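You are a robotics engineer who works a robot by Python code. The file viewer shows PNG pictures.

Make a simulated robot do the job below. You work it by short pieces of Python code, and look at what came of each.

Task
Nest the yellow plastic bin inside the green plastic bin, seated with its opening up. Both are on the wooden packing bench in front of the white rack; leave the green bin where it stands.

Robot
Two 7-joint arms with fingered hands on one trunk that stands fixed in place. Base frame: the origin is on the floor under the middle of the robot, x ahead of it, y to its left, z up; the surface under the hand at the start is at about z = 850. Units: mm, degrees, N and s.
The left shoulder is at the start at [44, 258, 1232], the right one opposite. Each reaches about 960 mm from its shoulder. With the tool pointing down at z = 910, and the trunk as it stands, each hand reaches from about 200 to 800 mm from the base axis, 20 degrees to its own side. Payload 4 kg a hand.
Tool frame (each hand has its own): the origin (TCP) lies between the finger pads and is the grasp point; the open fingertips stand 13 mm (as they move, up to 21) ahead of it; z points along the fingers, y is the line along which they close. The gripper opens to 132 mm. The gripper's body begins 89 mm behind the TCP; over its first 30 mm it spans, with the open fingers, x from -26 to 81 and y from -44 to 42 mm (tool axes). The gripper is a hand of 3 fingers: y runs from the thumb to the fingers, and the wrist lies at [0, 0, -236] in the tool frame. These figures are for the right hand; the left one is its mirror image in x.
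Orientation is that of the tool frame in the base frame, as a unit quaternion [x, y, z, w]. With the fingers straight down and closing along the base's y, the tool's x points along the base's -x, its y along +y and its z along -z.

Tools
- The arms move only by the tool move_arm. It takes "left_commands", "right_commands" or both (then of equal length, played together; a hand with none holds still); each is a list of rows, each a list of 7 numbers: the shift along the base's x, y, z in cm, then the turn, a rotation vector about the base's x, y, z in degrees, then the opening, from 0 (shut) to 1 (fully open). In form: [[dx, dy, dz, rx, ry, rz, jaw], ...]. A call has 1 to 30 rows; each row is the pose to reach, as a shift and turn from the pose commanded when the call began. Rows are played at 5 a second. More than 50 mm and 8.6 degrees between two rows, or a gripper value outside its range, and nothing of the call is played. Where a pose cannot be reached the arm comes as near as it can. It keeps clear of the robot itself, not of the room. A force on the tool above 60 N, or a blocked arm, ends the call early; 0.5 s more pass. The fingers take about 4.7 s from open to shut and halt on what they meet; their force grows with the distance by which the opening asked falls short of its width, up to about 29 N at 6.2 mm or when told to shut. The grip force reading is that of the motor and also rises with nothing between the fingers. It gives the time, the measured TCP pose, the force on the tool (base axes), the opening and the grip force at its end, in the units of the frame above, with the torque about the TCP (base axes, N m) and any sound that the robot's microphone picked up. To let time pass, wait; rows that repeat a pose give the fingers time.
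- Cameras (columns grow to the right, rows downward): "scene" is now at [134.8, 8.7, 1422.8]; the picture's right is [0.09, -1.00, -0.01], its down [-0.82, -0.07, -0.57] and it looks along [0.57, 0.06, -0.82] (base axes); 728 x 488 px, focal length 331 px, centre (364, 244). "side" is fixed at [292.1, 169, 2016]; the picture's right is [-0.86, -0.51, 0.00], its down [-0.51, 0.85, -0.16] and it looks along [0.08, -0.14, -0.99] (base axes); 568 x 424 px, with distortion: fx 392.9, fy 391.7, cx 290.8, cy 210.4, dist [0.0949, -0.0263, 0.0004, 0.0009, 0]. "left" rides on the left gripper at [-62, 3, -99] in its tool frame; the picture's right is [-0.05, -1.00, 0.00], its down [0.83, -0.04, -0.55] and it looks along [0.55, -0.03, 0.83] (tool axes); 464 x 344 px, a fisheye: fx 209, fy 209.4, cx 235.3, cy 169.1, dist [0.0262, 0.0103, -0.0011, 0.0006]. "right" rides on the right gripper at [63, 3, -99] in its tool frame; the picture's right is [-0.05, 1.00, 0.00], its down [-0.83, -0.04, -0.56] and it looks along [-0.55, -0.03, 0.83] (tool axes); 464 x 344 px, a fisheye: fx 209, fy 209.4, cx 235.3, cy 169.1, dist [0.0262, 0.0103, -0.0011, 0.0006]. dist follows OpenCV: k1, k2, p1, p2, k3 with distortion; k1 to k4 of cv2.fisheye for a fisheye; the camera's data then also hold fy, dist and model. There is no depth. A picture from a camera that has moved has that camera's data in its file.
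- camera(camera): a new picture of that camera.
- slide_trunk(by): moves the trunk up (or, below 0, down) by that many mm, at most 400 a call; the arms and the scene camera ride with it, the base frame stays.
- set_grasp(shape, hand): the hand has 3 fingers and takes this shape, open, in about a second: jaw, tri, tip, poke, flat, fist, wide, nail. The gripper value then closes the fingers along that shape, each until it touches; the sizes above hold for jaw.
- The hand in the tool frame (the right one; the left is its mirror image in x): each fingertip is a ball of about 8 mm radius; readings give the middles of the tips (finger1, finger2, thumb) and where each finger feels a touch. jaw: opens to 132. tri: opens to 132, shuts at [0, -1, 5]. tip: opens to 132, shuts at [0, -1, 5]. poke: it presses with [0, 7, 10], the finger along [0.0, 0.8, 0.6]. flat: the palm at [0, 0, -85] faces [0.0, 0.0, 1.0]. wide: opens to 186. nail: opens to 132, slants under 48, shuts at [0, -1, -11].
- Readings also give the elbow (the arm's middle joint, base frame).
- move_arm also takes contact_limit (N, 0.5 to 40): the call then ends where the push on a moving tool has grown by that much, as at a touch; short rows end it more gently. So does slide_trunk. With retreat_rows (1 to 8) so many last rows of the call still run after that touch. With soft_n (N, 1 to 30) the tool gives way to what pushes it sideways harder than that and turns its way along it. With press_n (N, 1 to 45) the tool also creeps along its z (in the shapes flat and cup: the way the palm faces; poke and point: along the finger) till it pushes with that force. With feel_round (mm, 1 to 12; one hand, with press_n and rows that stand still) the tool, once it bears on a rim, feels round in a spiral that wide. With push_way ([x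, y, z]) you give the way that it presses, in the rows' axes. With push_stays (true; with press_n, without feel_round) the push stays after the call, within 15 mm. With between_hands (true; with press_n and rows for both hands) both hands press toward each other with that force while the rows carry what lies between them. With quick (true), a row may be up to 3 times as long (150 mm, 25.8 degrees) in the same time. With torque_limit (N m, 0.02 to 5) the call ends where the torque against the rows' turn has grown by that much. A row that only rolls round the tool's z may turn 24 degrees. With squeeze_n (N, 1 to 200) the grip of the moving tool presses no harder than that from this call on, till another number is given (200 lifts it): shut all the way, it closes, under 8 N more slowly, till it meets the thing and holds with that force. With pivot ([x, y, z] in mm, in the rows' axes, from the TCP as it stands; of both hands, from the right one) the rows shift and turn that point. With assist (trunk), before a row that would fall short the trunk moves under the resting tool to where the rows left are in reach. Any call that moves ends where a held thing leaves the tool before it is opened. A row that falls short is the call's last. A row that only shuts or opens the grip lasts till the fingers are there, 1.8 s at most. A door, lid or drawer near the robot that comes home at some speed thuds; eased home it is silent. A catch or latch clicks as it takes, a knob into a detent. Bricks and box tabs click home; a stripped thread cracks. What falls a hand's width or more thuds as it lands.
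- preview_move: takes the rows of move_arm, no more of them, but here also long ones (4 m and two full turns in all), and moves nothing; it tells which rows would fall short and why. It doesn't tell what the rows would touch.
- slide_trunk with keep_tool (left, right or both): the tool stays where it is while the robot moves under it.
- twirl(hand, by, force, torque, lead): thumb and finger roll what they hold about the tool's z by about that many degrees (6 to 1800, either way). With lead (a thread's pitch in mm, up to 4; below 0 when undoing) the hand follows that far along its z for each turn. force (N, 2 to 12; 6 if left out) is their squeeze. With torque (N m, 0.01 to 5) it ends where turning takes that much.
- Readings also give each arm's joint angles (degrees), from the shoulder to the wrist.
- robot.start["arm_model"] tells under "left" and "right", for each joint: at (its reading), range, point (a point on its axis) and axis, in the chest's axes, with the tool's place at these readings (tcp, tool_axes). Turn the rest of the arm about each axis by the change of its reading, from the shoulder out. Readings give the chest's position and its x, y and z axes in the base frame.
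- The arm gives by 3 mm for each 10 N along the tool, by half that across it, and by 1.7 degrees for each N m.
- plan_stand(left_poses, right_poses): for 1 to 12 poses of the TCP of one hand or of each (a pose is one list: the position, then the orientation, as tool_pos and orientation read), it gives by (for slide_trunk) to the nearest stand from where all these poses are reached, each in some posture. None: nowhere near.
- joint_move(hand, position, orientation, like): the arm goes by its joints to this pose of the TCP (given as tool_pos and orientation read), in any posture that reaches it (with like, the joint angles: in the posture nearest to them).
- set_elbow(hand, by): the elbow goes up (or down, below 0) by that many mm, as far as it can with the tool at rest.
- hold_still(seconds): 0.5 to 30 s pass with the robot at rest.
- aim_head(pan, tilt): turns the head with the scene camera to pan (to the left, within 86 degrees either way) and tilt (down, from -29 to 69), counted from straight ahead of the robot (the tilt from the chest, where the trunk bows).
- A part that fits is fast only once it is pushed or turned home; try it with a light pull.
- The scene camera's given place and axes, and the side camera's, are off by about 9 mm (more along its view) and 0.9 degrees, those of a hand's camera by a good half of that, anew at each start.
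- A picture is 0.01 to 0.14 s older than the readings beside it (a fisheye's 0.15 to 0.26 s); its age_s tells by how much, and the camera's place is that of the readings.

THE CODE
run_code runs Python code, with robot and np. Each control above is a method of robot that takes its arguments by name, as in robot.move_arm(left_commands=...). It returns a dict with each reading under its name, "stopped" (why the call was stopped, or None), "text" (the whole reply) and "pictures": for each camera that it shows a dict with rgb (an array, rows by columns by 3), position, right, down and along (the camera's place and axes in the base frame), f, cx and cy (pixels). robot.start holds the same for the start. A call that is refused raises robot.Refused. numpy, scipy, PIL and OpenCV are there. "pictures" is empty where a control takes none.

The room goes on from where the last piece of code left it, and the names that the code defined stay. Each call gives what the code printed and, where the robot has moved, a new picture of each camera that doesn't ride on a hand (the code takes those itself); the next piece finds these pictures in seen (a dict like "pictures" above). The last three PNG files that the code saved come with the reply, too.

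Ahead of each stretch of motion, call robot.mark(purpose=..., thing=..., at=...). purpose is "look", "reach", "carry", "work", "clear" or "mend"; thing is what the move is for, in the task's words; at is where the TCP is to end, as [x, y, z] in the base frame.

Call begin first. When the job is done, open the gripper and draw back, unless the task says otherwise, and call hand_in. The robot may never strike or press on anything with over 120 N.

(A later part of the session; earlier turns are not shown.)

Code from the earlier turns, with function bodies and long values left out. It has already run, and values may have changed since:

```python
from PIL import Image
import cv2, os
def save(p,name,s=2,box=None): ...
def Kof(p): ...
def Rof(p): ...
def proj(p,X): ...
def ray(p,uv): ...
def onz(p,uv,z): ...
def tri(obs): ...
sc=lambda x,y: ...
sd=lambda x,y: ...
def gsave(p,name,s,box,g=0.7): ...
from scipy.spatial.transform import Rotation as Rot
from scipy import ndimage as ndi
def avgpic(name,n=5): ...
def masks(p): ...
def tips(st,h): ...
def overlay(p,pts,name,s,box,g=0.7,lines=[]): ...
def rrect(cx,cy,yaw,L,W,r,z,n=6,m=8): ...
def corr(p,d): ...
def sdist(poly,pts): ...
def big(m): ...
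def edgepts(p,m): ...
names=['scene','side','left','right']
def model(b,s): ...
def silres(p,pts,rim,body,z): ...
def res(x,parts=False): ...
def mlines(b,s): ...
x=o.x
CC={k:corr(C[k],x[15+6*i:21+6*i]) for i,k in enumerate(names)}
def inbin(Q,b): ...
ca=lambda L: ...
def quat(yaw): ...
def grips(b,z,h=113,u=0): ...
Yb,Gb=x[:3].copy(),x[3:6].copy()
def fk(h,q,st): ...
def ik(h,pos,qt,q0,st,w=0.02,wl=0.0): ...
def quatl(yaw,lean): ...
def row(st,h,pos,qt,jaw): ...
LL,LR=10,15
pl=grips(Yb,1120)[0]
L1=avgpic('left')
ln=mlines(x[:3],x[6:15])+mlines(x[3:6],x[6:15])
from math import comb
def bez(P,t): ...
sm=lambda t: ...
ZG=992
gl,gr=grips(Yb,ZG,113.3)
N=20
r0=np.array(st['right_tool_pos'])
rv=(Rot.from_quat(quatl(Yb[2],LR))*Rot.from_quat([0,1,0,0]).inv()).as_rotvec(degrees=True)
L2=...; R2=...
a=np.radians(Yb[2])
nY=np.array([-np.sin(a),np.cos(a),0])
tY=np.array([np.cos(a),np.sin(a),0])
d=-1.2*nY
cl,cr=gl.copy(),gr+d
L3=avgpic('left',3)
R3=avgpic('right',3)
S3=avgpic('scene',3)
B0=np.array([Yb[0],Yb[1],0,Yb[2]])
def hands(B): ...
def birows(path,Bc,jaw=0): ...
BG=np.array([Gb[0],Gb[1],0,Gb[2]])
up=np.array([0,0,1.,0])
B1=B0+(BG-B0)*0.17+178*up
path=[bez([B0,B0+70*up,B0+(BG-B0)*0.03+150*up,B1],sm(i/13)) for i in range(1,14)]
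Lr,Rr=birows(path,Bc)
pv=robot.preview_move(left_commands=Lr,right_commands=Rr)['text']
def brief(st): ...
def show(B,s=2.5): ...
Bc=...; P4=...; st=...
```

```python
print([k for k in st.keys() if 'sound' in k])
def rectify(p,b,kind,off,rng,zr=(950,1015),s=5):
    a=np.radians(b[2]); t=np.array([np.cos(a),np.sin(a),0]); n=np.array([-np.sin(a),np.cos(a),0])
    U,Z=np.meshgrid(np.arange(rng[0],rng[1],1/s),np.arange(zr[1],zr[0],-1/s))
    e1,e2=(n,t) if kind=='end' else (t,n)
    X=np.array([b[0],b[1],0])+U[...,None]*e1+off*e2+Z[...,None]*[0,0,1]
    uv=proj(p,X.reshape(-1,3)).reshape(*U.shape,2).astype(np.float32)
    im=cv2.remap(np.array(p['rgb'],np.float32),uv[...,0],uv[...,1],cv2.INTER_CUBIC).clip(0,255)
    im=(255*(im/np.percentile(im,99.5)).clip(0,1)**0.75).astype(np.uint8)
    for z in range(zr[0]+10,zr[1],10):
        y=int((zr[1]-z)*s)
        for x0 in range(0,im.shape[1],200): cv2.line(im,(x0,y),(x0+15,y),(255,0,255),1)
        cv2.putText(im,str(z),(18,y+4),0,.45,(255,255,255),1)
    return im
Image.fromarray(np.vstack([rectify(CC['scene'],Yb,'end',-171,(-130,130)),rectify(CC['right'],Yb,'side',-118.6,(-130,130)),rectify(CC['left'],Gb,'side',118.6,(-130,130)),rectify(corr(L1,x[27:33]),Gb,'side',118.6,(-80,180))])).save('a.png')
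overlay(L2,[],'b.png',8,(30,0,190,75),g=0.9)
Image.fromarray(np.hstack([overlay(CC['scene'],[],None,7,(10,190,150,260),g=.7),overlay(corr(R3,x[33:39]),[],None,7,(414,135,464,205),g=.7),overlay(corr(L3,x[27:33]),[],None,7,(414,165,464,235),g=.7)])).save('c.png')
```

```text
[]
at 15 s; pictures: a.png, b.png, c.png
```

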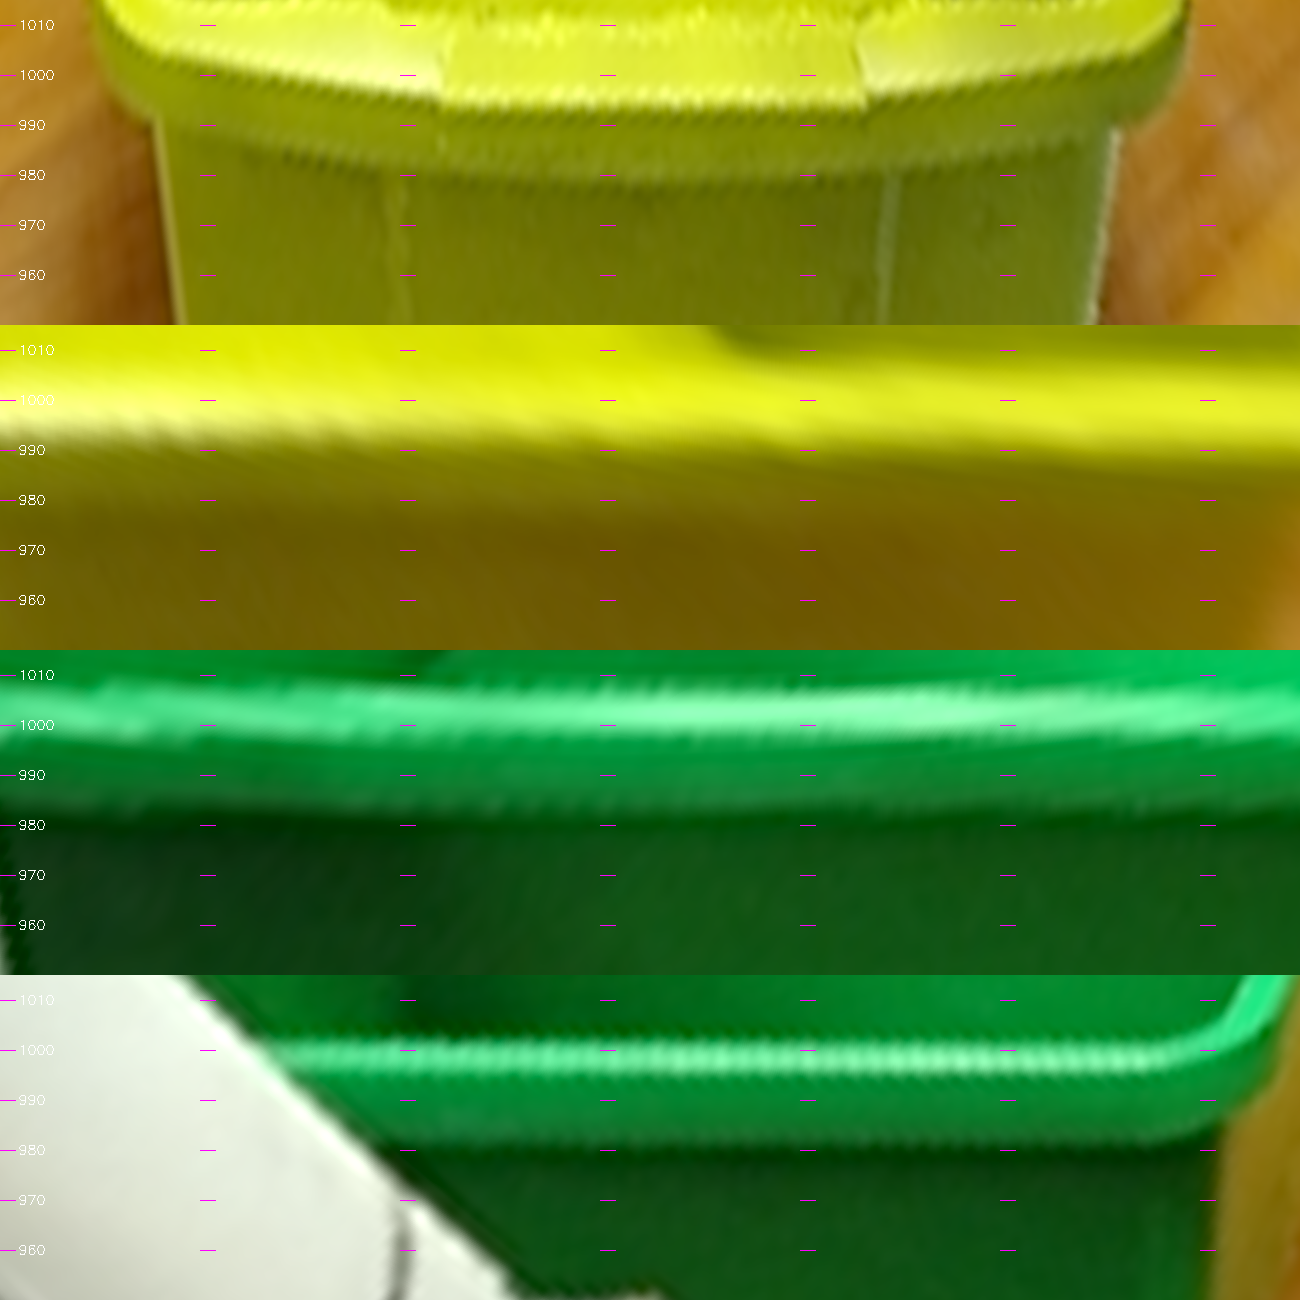

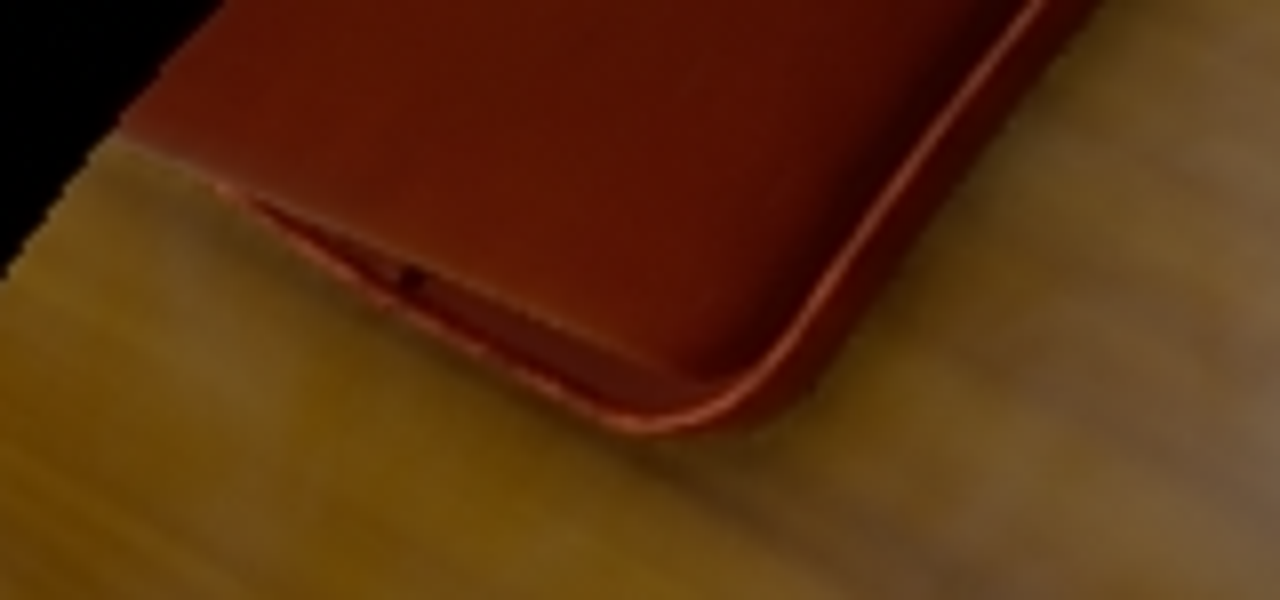

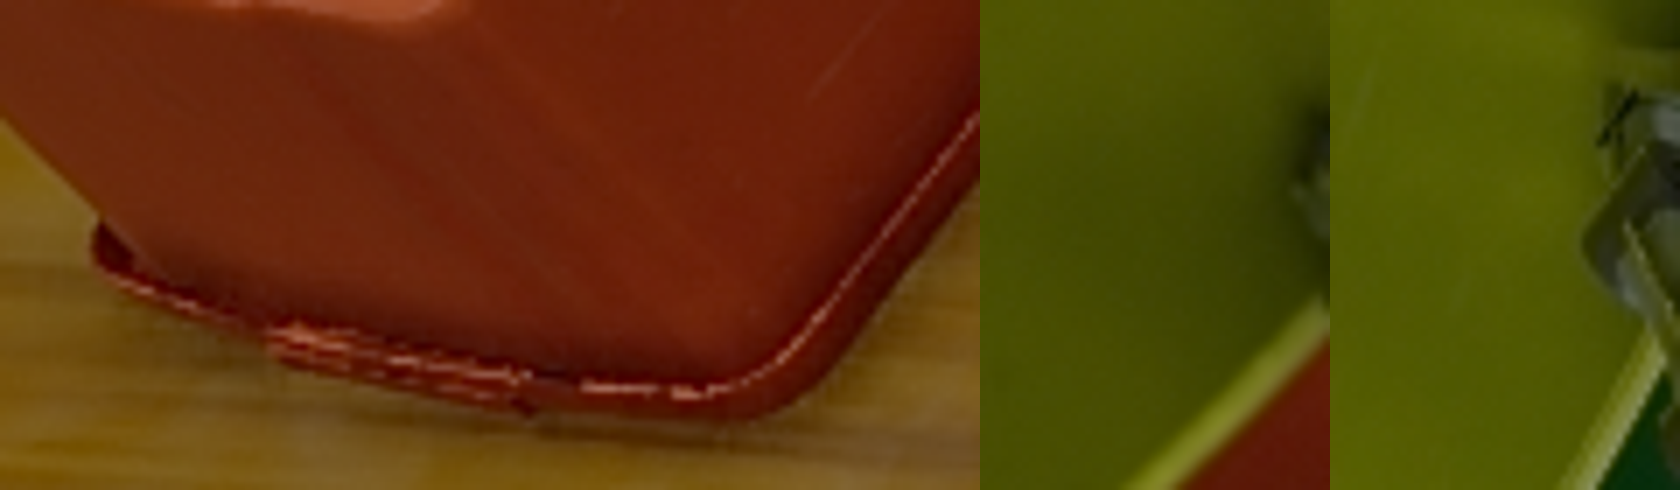

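```python
x[10]=17
def hedge(p,v,u0,u1):
    a=np.array(p['rgb'],float)[v-1:v+2,u0:u1].mean(0); d=a[-1]-a[0]; w=(a-a[0])@d/(d@d); i=np.argmax(w>.5); return (u0+i-1+(.5-w[i-1])/(w[i]-w[i-1]),v)
def outer(p,vs,lo=170,hi=290):
    Y,_=masks(p); out=[]
    for v in vs:
        u=lo+np.argmax(ndi.binary_opening(Y[v,lo:hi],iterations=2)); out.append(hedge(p,v,u-4,u+4))
    return out
for nm,p in [('L2',corr(L2,x[27:33])),('L3',corr(L3,x[27:33])),('L4',P4['left']),('R2',corr(R2,x[33:39])),('R3',corr(R3,x[33:39])),('R4',P4['right'])]:
    print(nm,inbin(onz(p,outer(p,[10,40,70,100,118]),992),Yb).ravel())
P5=show(B0)
```

```text
L2 [ 77.1 118.2  61.4 118.9  46.3 119.1  31.3 118.4  22.1 118.7]
L3 [ 78.7 119.   62.9 119.6  47.8 119.7  32.7 119.   23.4 119.1]
L4 [ 93.1 114.9  70.  115.8  47.7 116.2  25.5 115.5  11.9 116. ]
R2 [ -85.  -119.1  -73.  -119.1  -59.8 -119.2  -44.9 -119.2  -34.7 -119.3]
R3 [ -85.3 -117.5  -73.5 -117.4  -60.6 -117.6  -46.  -117.7  -36.  -117.7]
R4 [ -82.4 -120.6  -63.4 -120.8  -42.7 -121.   -19.2 -121.3   -3.1 -121.4]
at 15 s; pictures: a.png, b.png, c.png
```

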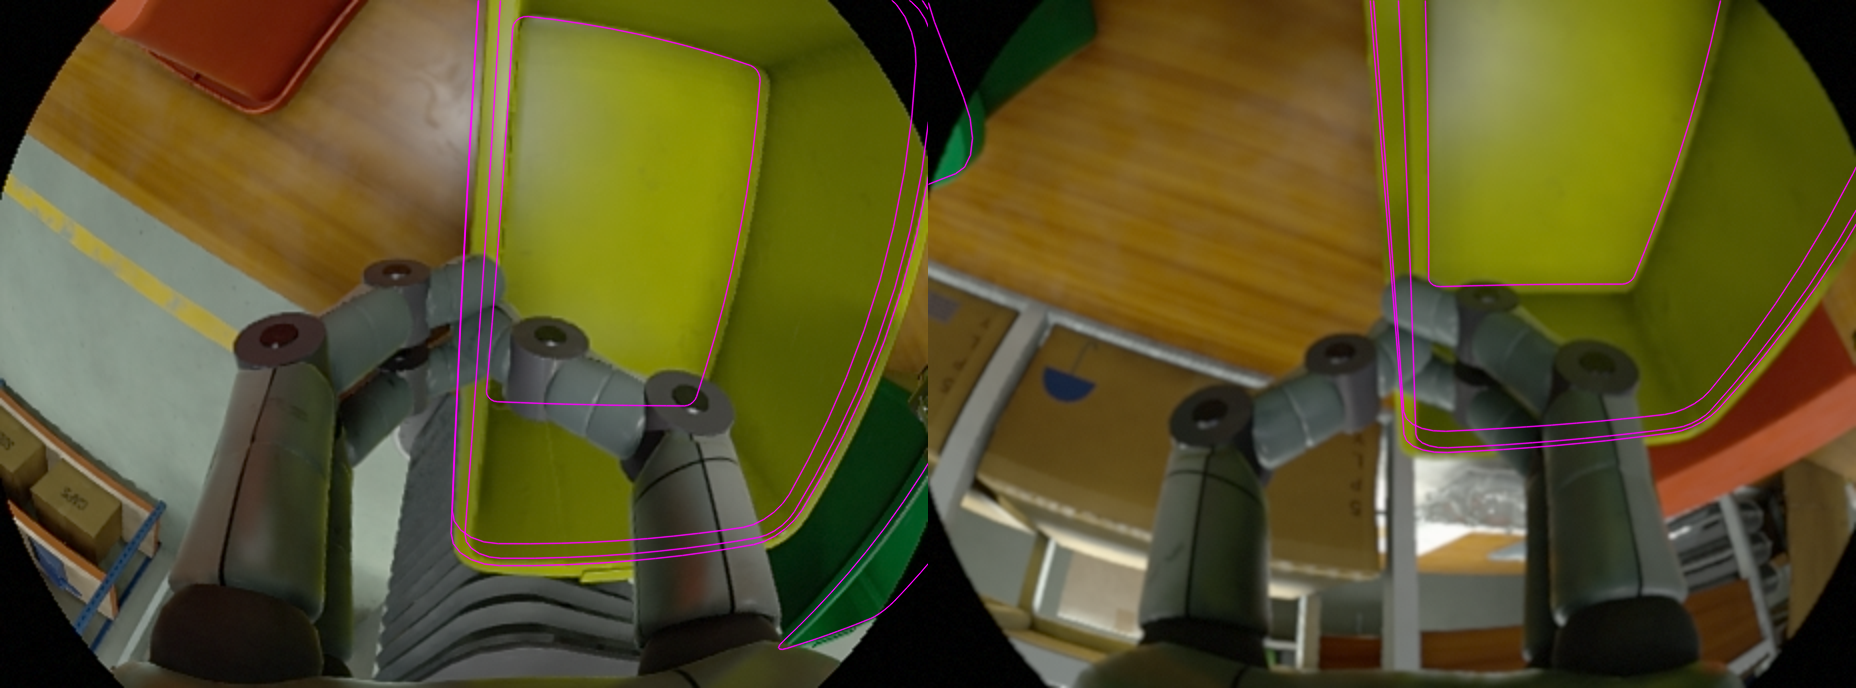

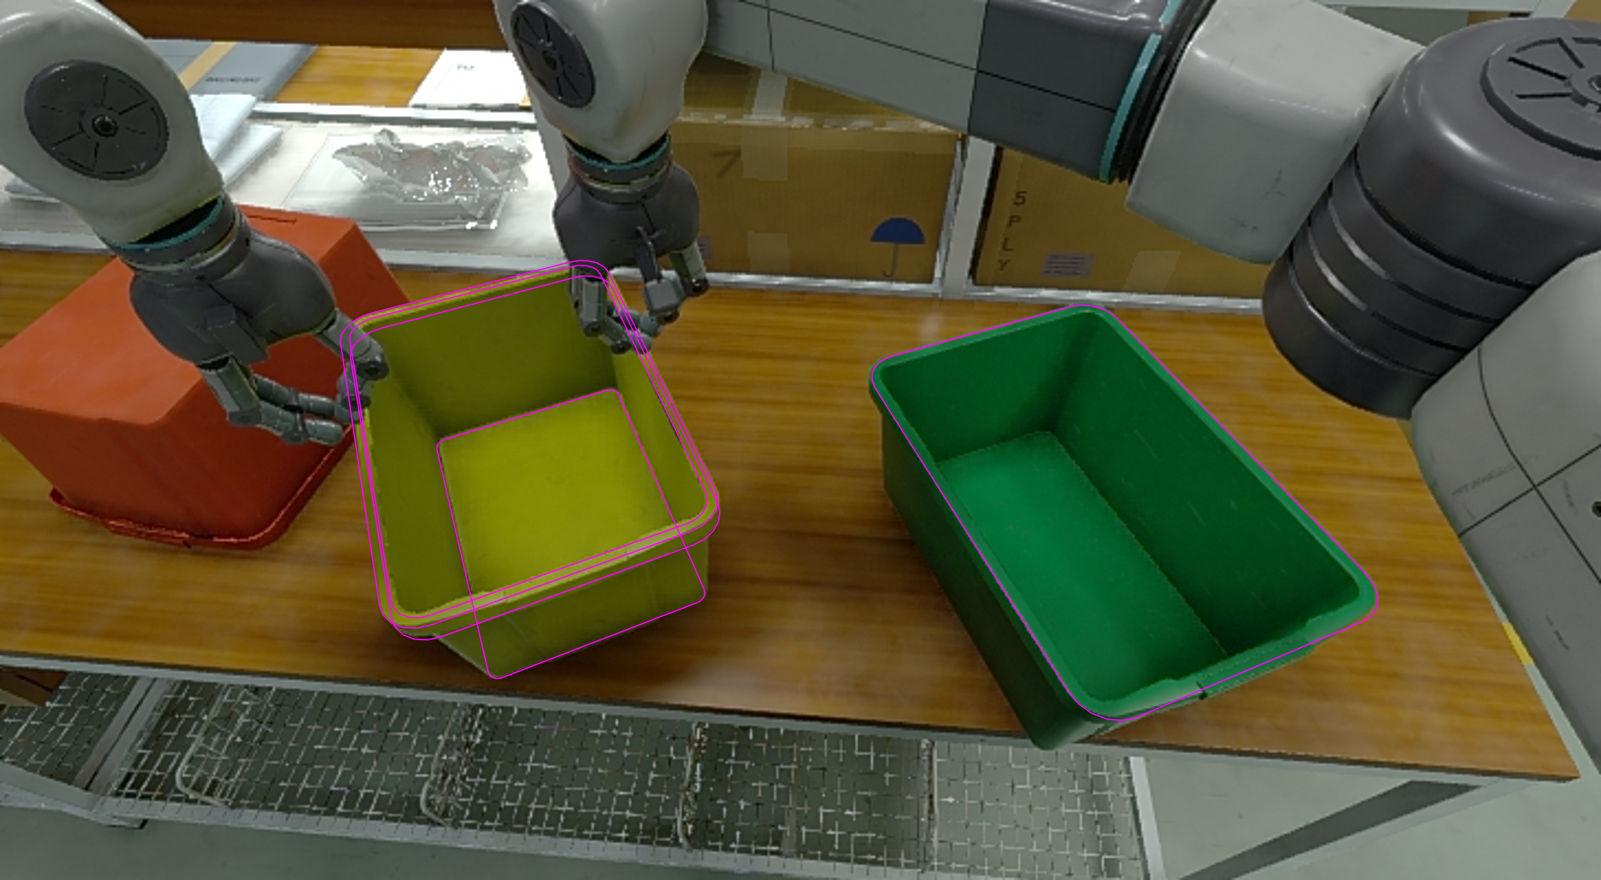

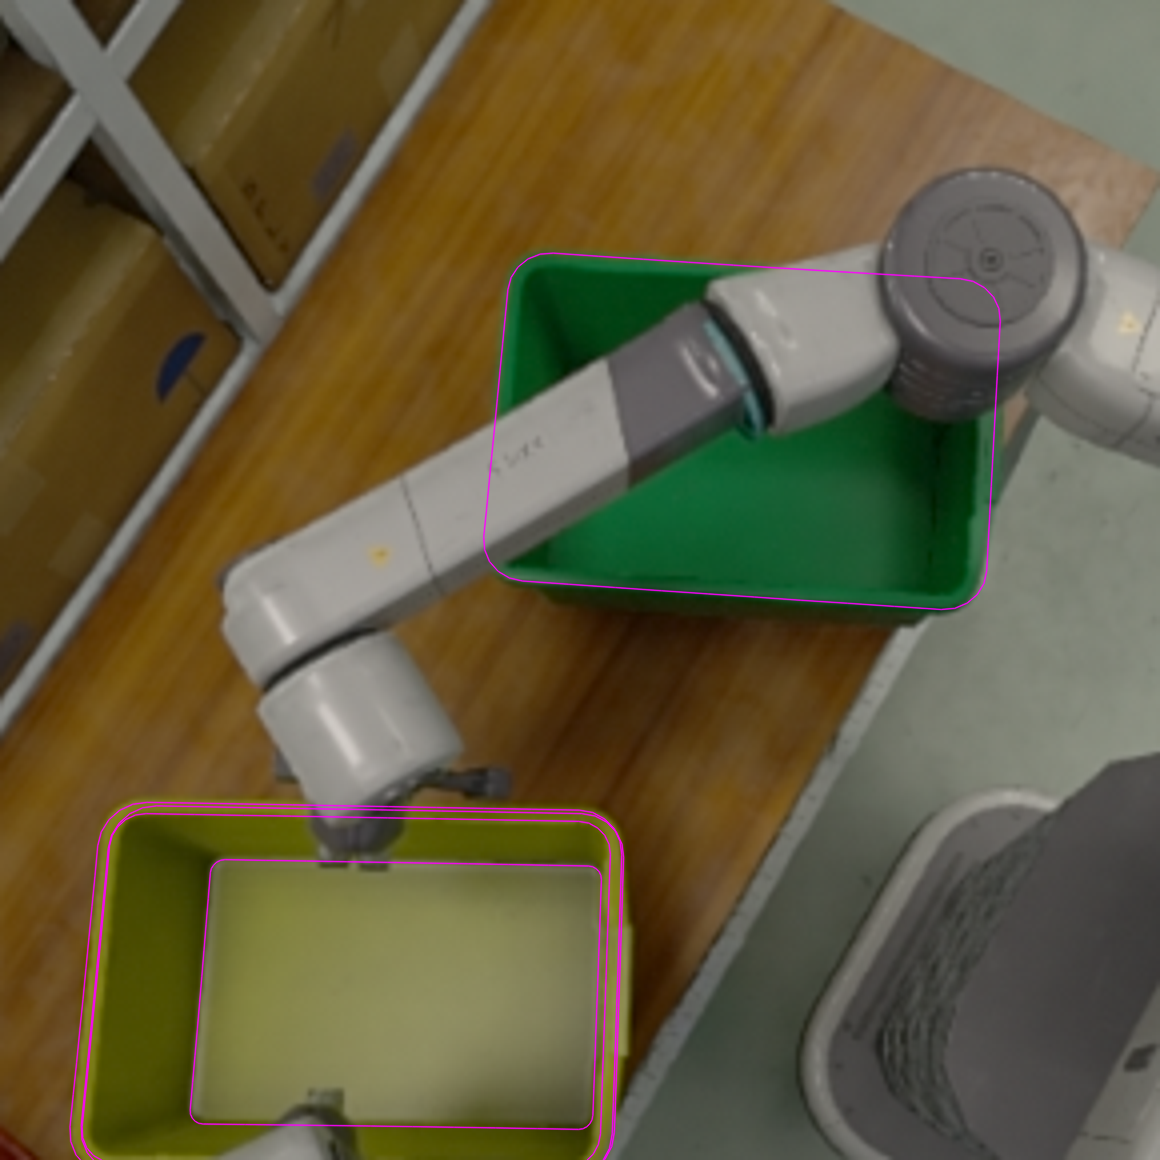

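```python
Yb2=Yb.copy(); Yb2[:2]+=(-2.7*nY-1.0*tY)[:2]
ZG=974
gl,gr=grips(Yb2,ZG,108.5)
l0=np.array(st['left_tool_pos']); r0=np.array(st['right_tool_pos'])
Lr=[];Rr=[];N=13
for i in range(1,N+1):
    s=np.array([sm(i/8),sm(i/8),sm((i/N)**1.7)]); jaw=min(0.3,0.043*i)
    Lr.append([float(v) for v in np.r_[(gl-l0)*s/10,0,0,0,jaw]]); Rr.append([float(v) for v in np.r_[(gr-r0)*s/10,0,0,0,jaw]])
for j in list(np.linspace(0.26,0,7))+[0,0]:
    Lr.append(Lr[-1][:6]+[float(j)]); Rr.append(Rr[-1][:6]+[float(j)])
print([(round(l0[2]+r[2]*10),round(r[6]*132)) for r in Lr])
robot.mark(purpose='mend',thing='yellow plastic bin',at=[float(v) for v in gr])
st=robot.move_arm(left_commands=Lr,right_commands=Rr); brief(st)
cl,cr=gl.copy(),gr.copy(); B0=np.array([Yb2[0],Yb2[1],0,Yb2[2]]); Bc=B0.copy()
P6=show(Bc); st6=st
```

```text
[(1041, 6), (1040, 11), (1039, 17), (1037, 23), (1034, 28), (1029, 34), (1022, 40), (1013, 40), (1004, 40), (994, 40), (984, 40), (977, 40), (974, 40), (974, 34), (974, 29), (974, 23), (974, 17), (974, 11), (974, 6), (974, 0), (974, 0), (974, 0)]
time: 21.6
left_tool_pos: [477.2, 365.2, 973.4]
left_orientation: [-0.253, 0.964, 0.019, 0.083]
left_wrist_force: [1.0, 0.6, 0.2]
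left_mean force: [-0.07, 0.05, -0.04]
left_moment: [-0.21, -0.04, 0.03]
left_opening: 9.3
left_grasp_force: 29.3
left_fingertips: [[-12.4, 8.2, 4.4], [12.3, 6.5, 2.7], [0.3, -7.6, 0.4]]
left_touch: [[-12.0, 13.4, -6.5], [10.8, 4.2, 0.2], [-0.4, -0.8, 1.7]]
left_joint angles: [92.4, 77.4, -87.9, 112.1, -100.2, 84.5, -25.5]
right_tool_pos: [582.5, 176.0, 975.4]
right_orientation: [-0.251, 0.959, 0.039, 0.123]
right_wrist_force: [-0.5, -0.1, -0.9]
right_mean force: [0.16, -0.1, 0.13]
right_moment: [0.3, 0.14, 0.04]
right_opening: 11.8
right_grasp_force: 28.8
right_fingertips: [[11.9, 10.6, 2.9], [-12.5, 8.8, 3.2], [-0.2, -9.6, 1.4]]
right_touch: [[12.1, 4.9, 3.5], [-10.6, 3.9, 4.8], [-0.6, -9.1, -7.2]]
right_joint angles: [97.2, -4.1, -95.0, 58.2, -94.0, 73.4, 124.1]
at 22 s; pictures: scene, side, a.png, b.png, c.png
```

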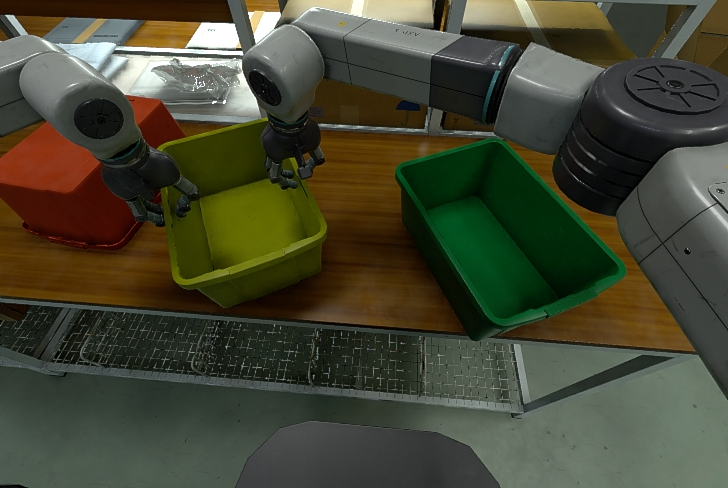

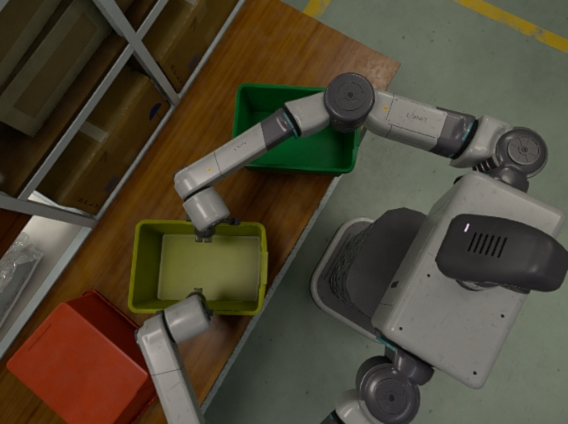

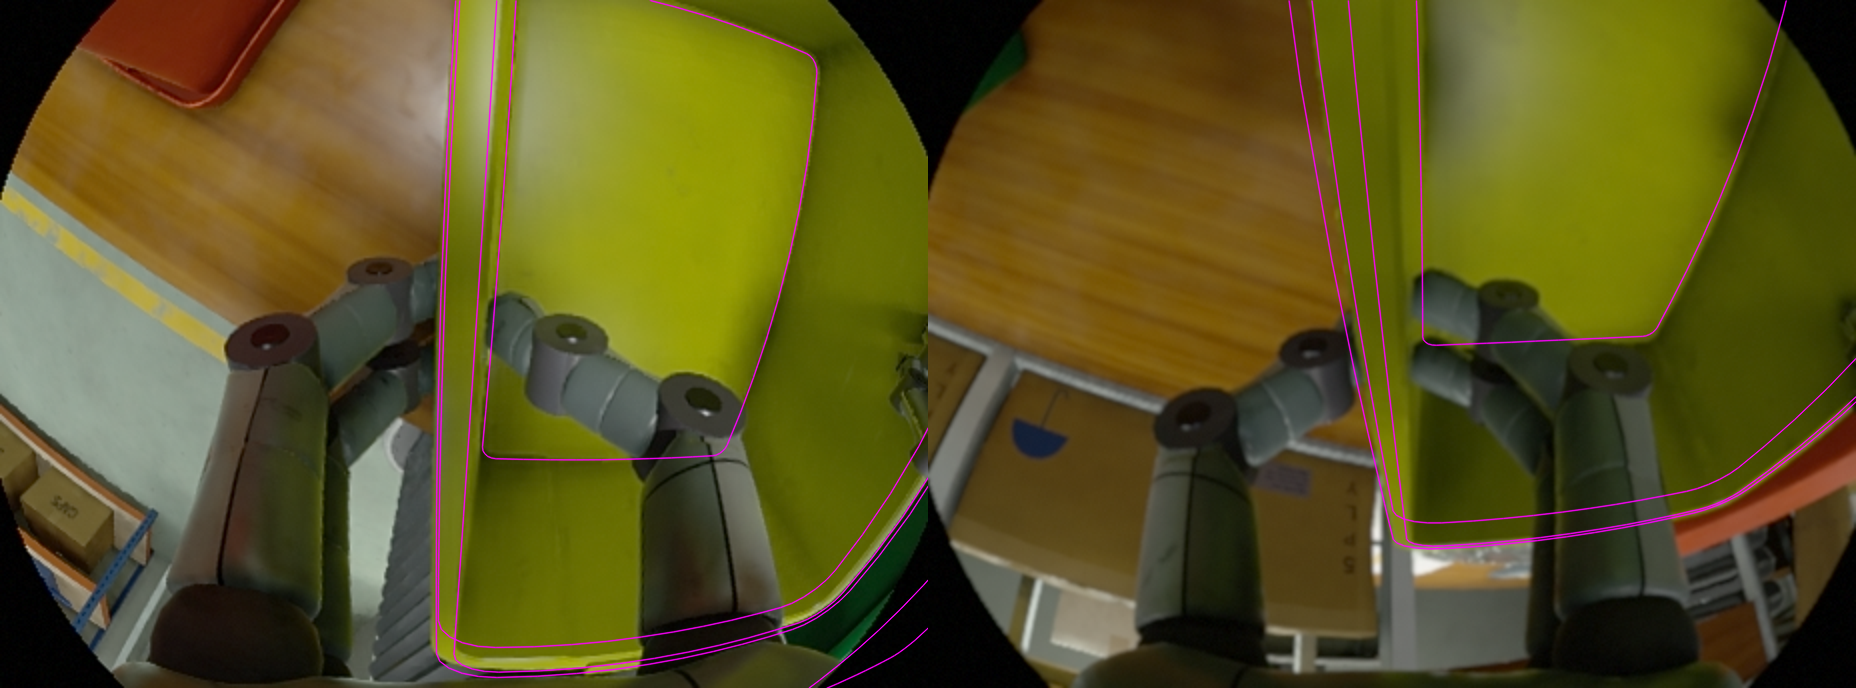

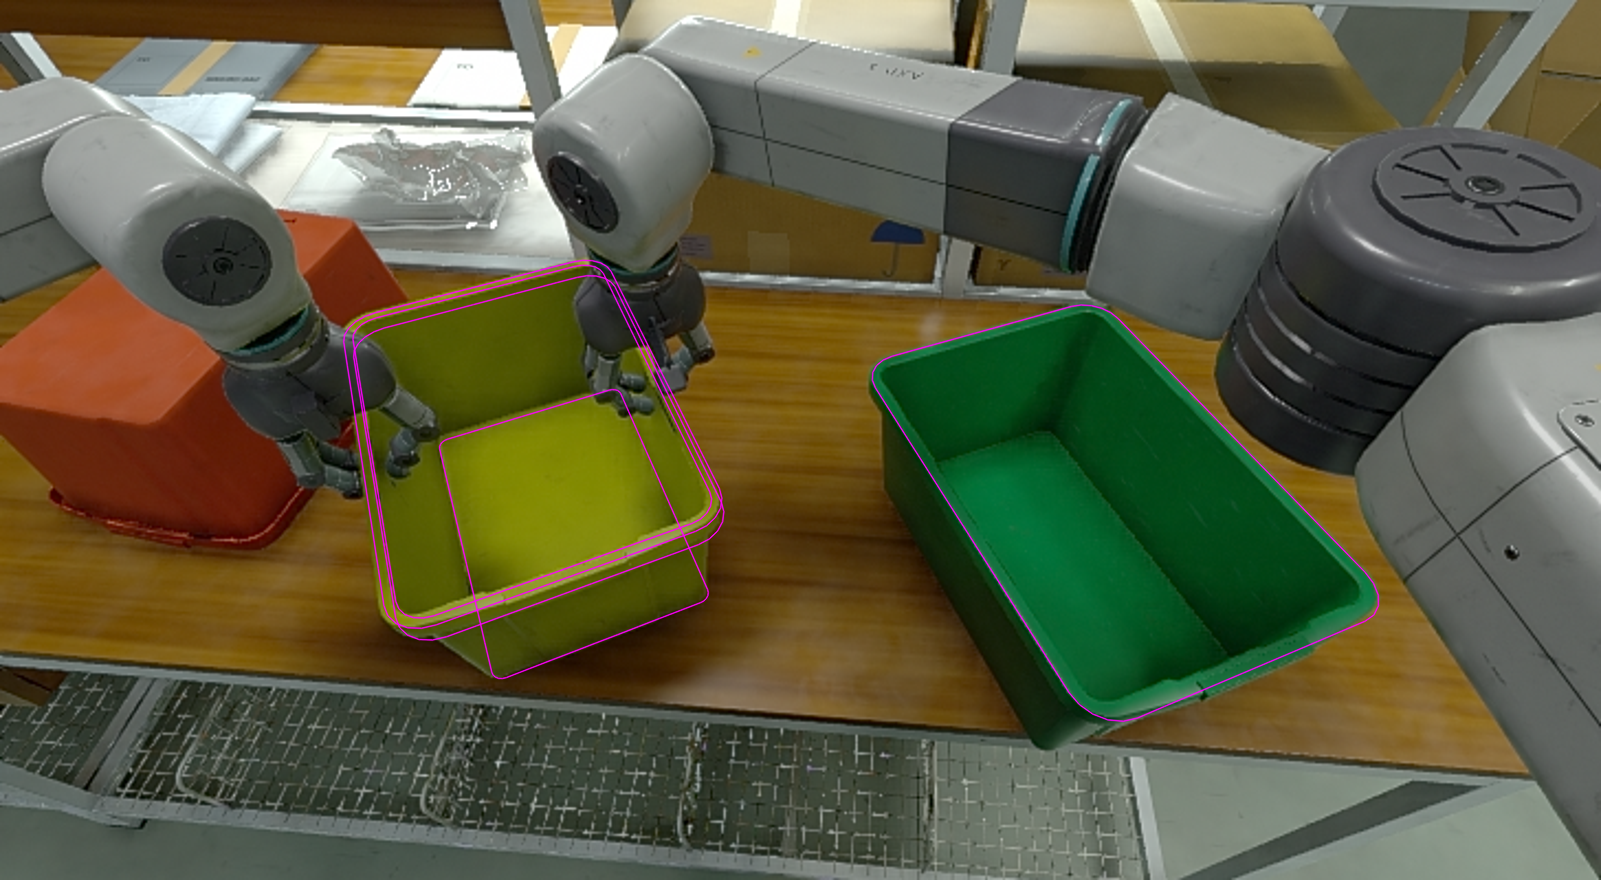

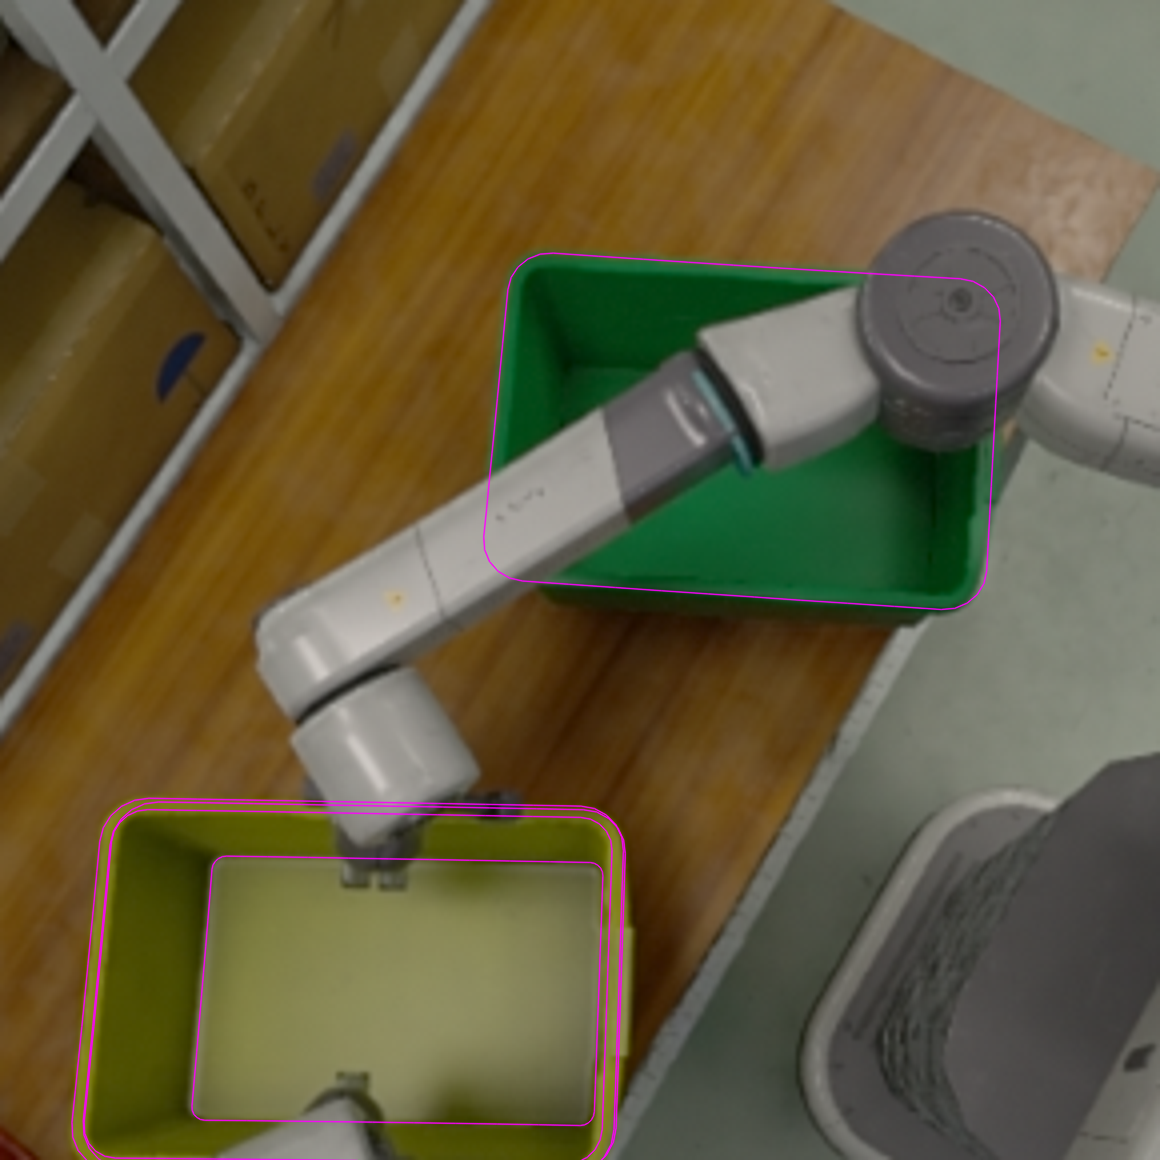

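```python
B1=B0+16*up
path=[B0+(B1-B0)*sm(i/6) for i in range(1,7)]
Lr,Rr=birows(path,Bc)
robot.mark(purpose='carry',thing='yellow plastic bin',at=[float(v) for v in hands(BG+30*up)[1]])
st=robot.move_arm(left_commands=Lr,right_commands=Rr,contact_limit=20); brief(st); Bc=B1.copy()
P7=show(Bc)
```

```text
time: 23.4
left_tool_pos: [476.2, 366.7, 989.3]
left_orientation: [-0.253, 0.964, 0.02, 0.083]
left_wrist_force: [0.7, -0.1, -2.1]
left_moment: [-0.16, -0.05, 0.01]
left_opening: 9.2
left_grasp_force: 29.1
left_fingertips: [[-12.8, 9.1, 3.5], [12.3, 6.5, 2.7], [0.2, -6.5, 1.3]]
left_touch: [[-12.6, 11.9, -5.5], [10.5, 4.0, 0.0], [0.6, -0.7, 1.1]]
left_joint angles: [93.5, 77.6, -86.7, 112.3, -99.2, 86.4, -25.8]
right_tool_pos: [580.5, 176.7, 990.6]
right_orientation: [-0.251, 0.959, 0.04, 0.123]
right_wrist_force: [0.3, 2.5, -0.5]
right_moment: [0.32, 0.16, 0.05]
right_opening: 11.7
right_grasp_force: 29.3
right_fingertips: [[11.9, 10.6, 2.9], [-12.5, 8.8, 3.2], [-0.2, -9.6, 1.4]]
right_touch: [[12.3, 5.2, 4.3], [-10.8, 4.3, 3.0], [-1.0, -8.5, -7.5]]
right_joint angles: [98.4, -3.9, -94.2, 58.5, -93.4, 74.5, 124.1]
at 23 s; pictures: scene, side, a.png, b.png, c.png
```

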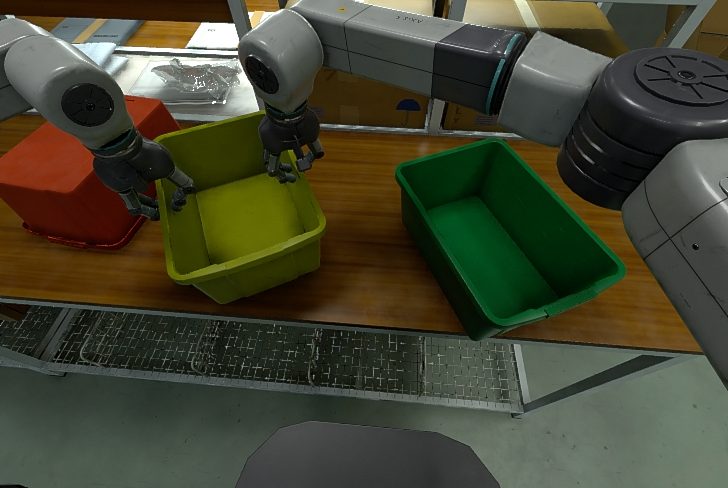

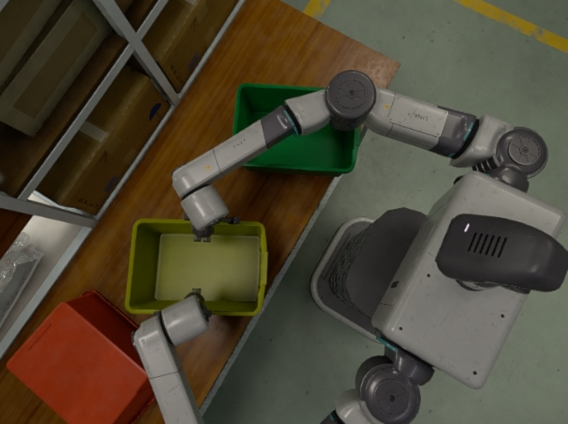

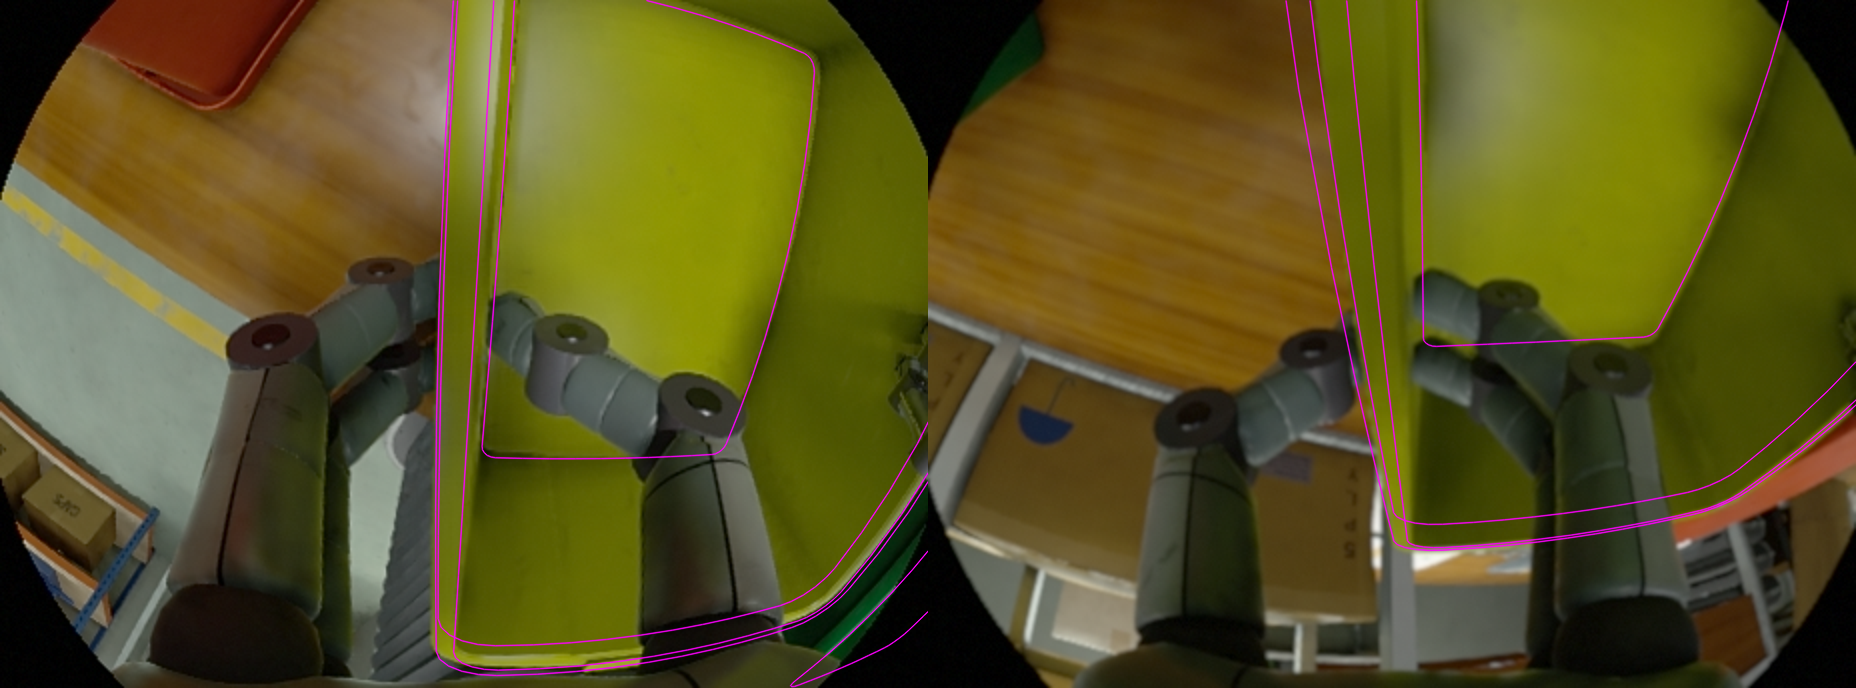

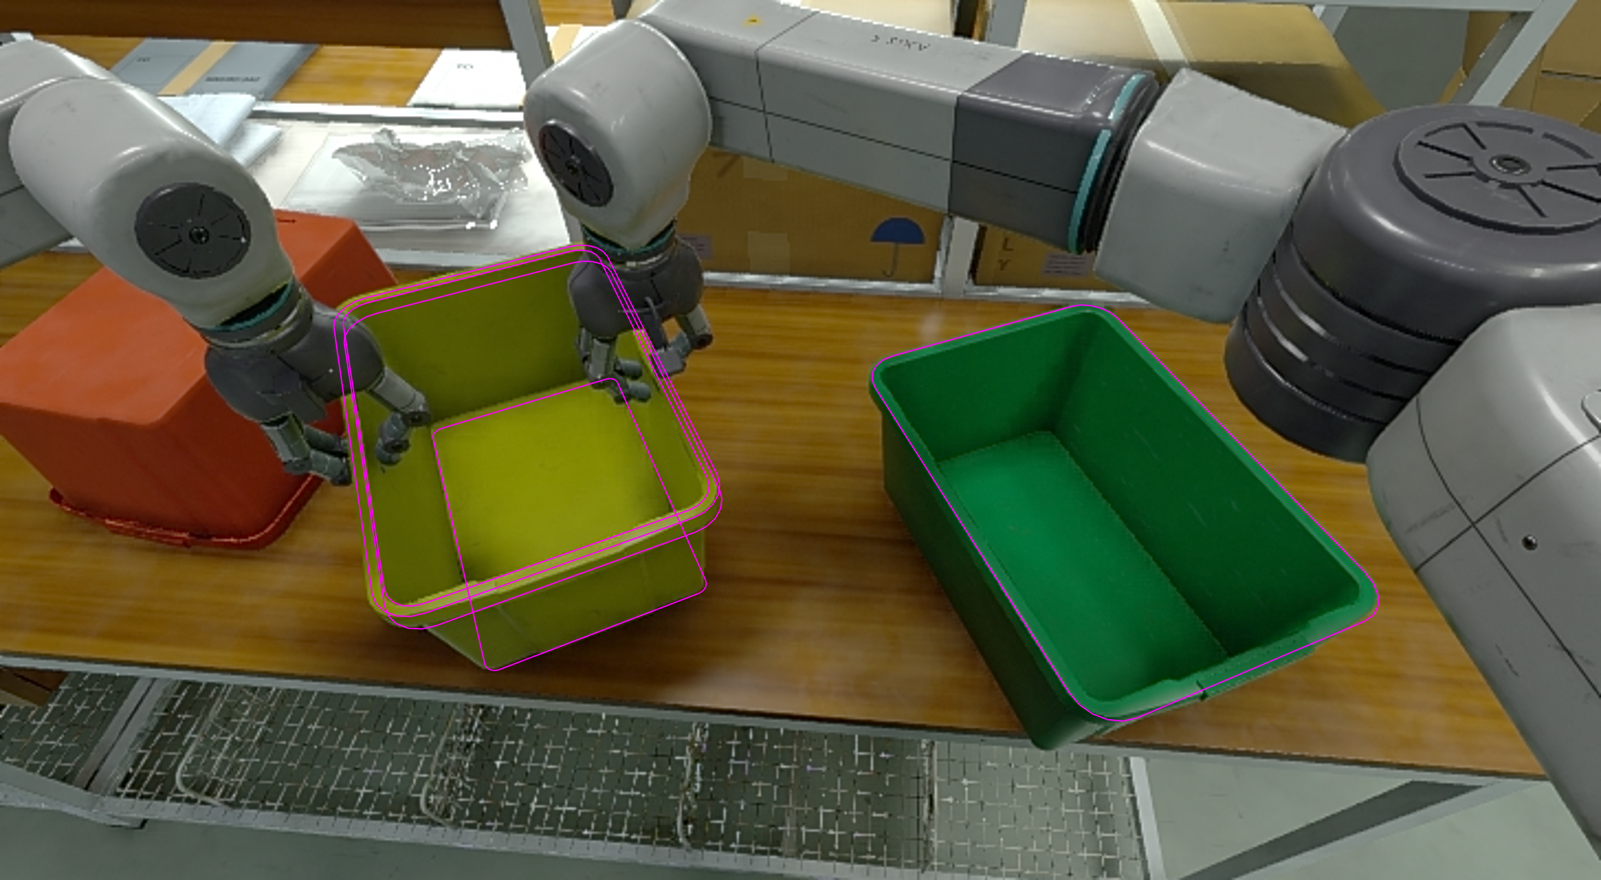

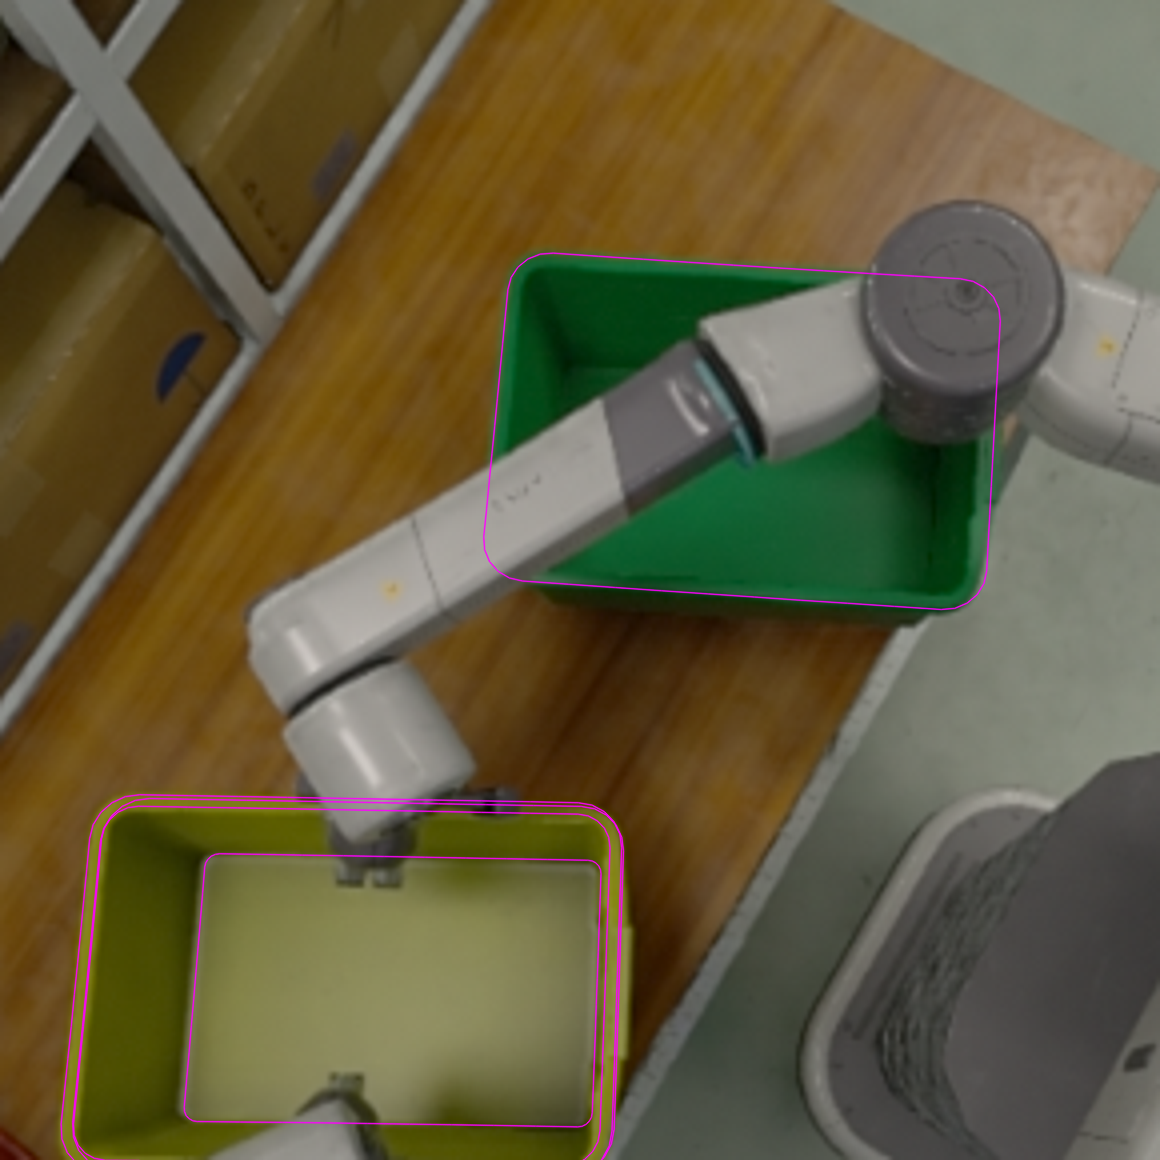

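```python
B1=B0+(BG-B0)*0.17+180*up
N=18
path=[bez([Bc,Bc+60*up,B0+(BG-B0)*0.03+150*up,B1],sm(i/N)) for i in range(1,N+1)]
Lr,Rr=birows(path,Bc)
pv=robot.preview_move(left_commands=Lr,right_commands=Rr)['text']; print(pv.split('\n')[0])
if pv.startswith('every row'):
    st=robot.move_arm(left_commands=Lr,right_commands=Rr); brief(st); Bc=B1.copy()
    P8=show(Bc)
```

```text
every row is in reach
time: 27.2
left_tool_pos: [473.2, 289.9, 1153.4]
left_orientation: [-0.247, 0.965, 0.021, 0.085]
left_wrist_force: [-0.6, 1.4, -1.7]
left_moment: [-0.18, -0.06, -0.01]
left_opening: 8.9
left_grasp_force: 29.3
left_fingertips: [[-12.8, 9.1, 4.1], [12.3, 6.5, 2.7], [0.3, -5.7, 0.9]]
left_touch: [[-12.4, 13.1, -6.0], [11.4, 3.6, -0.5], [-0.2, -0.9, 0.4]]
left_joint angles: [106.6, 64.1, -77.7, 108.8, -88.3, 106.3, -17.1]
right_tool_pos: [576.1, 98.3, 1155.3]
right_orientation: [-0.248, 0.96, 0.035, 0.124]
right_wrist_force: [0.6, -1.7, -0.2]
right_moment: [0.34, 0.16, 0.0]
right_opening: 11.7
right_grasp_force: 29.0
right_fingertips: [[11.9, 10.6, 2.9], [-12.5, 8.8, 3.2], [-0.2, -9.6, 1.4]]
right_touch: [[11.8, 4.9, 3.9], [-10.5, 4.4, 4.0], [-0.2, -9.2, -6.7]]
right_joint angles: [110.3, 7.8, -86.3, 68.0, -86.5, 87.6, 122.1]
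at 27 s; pictures: scene, side, a.png, b.png, c.png
```

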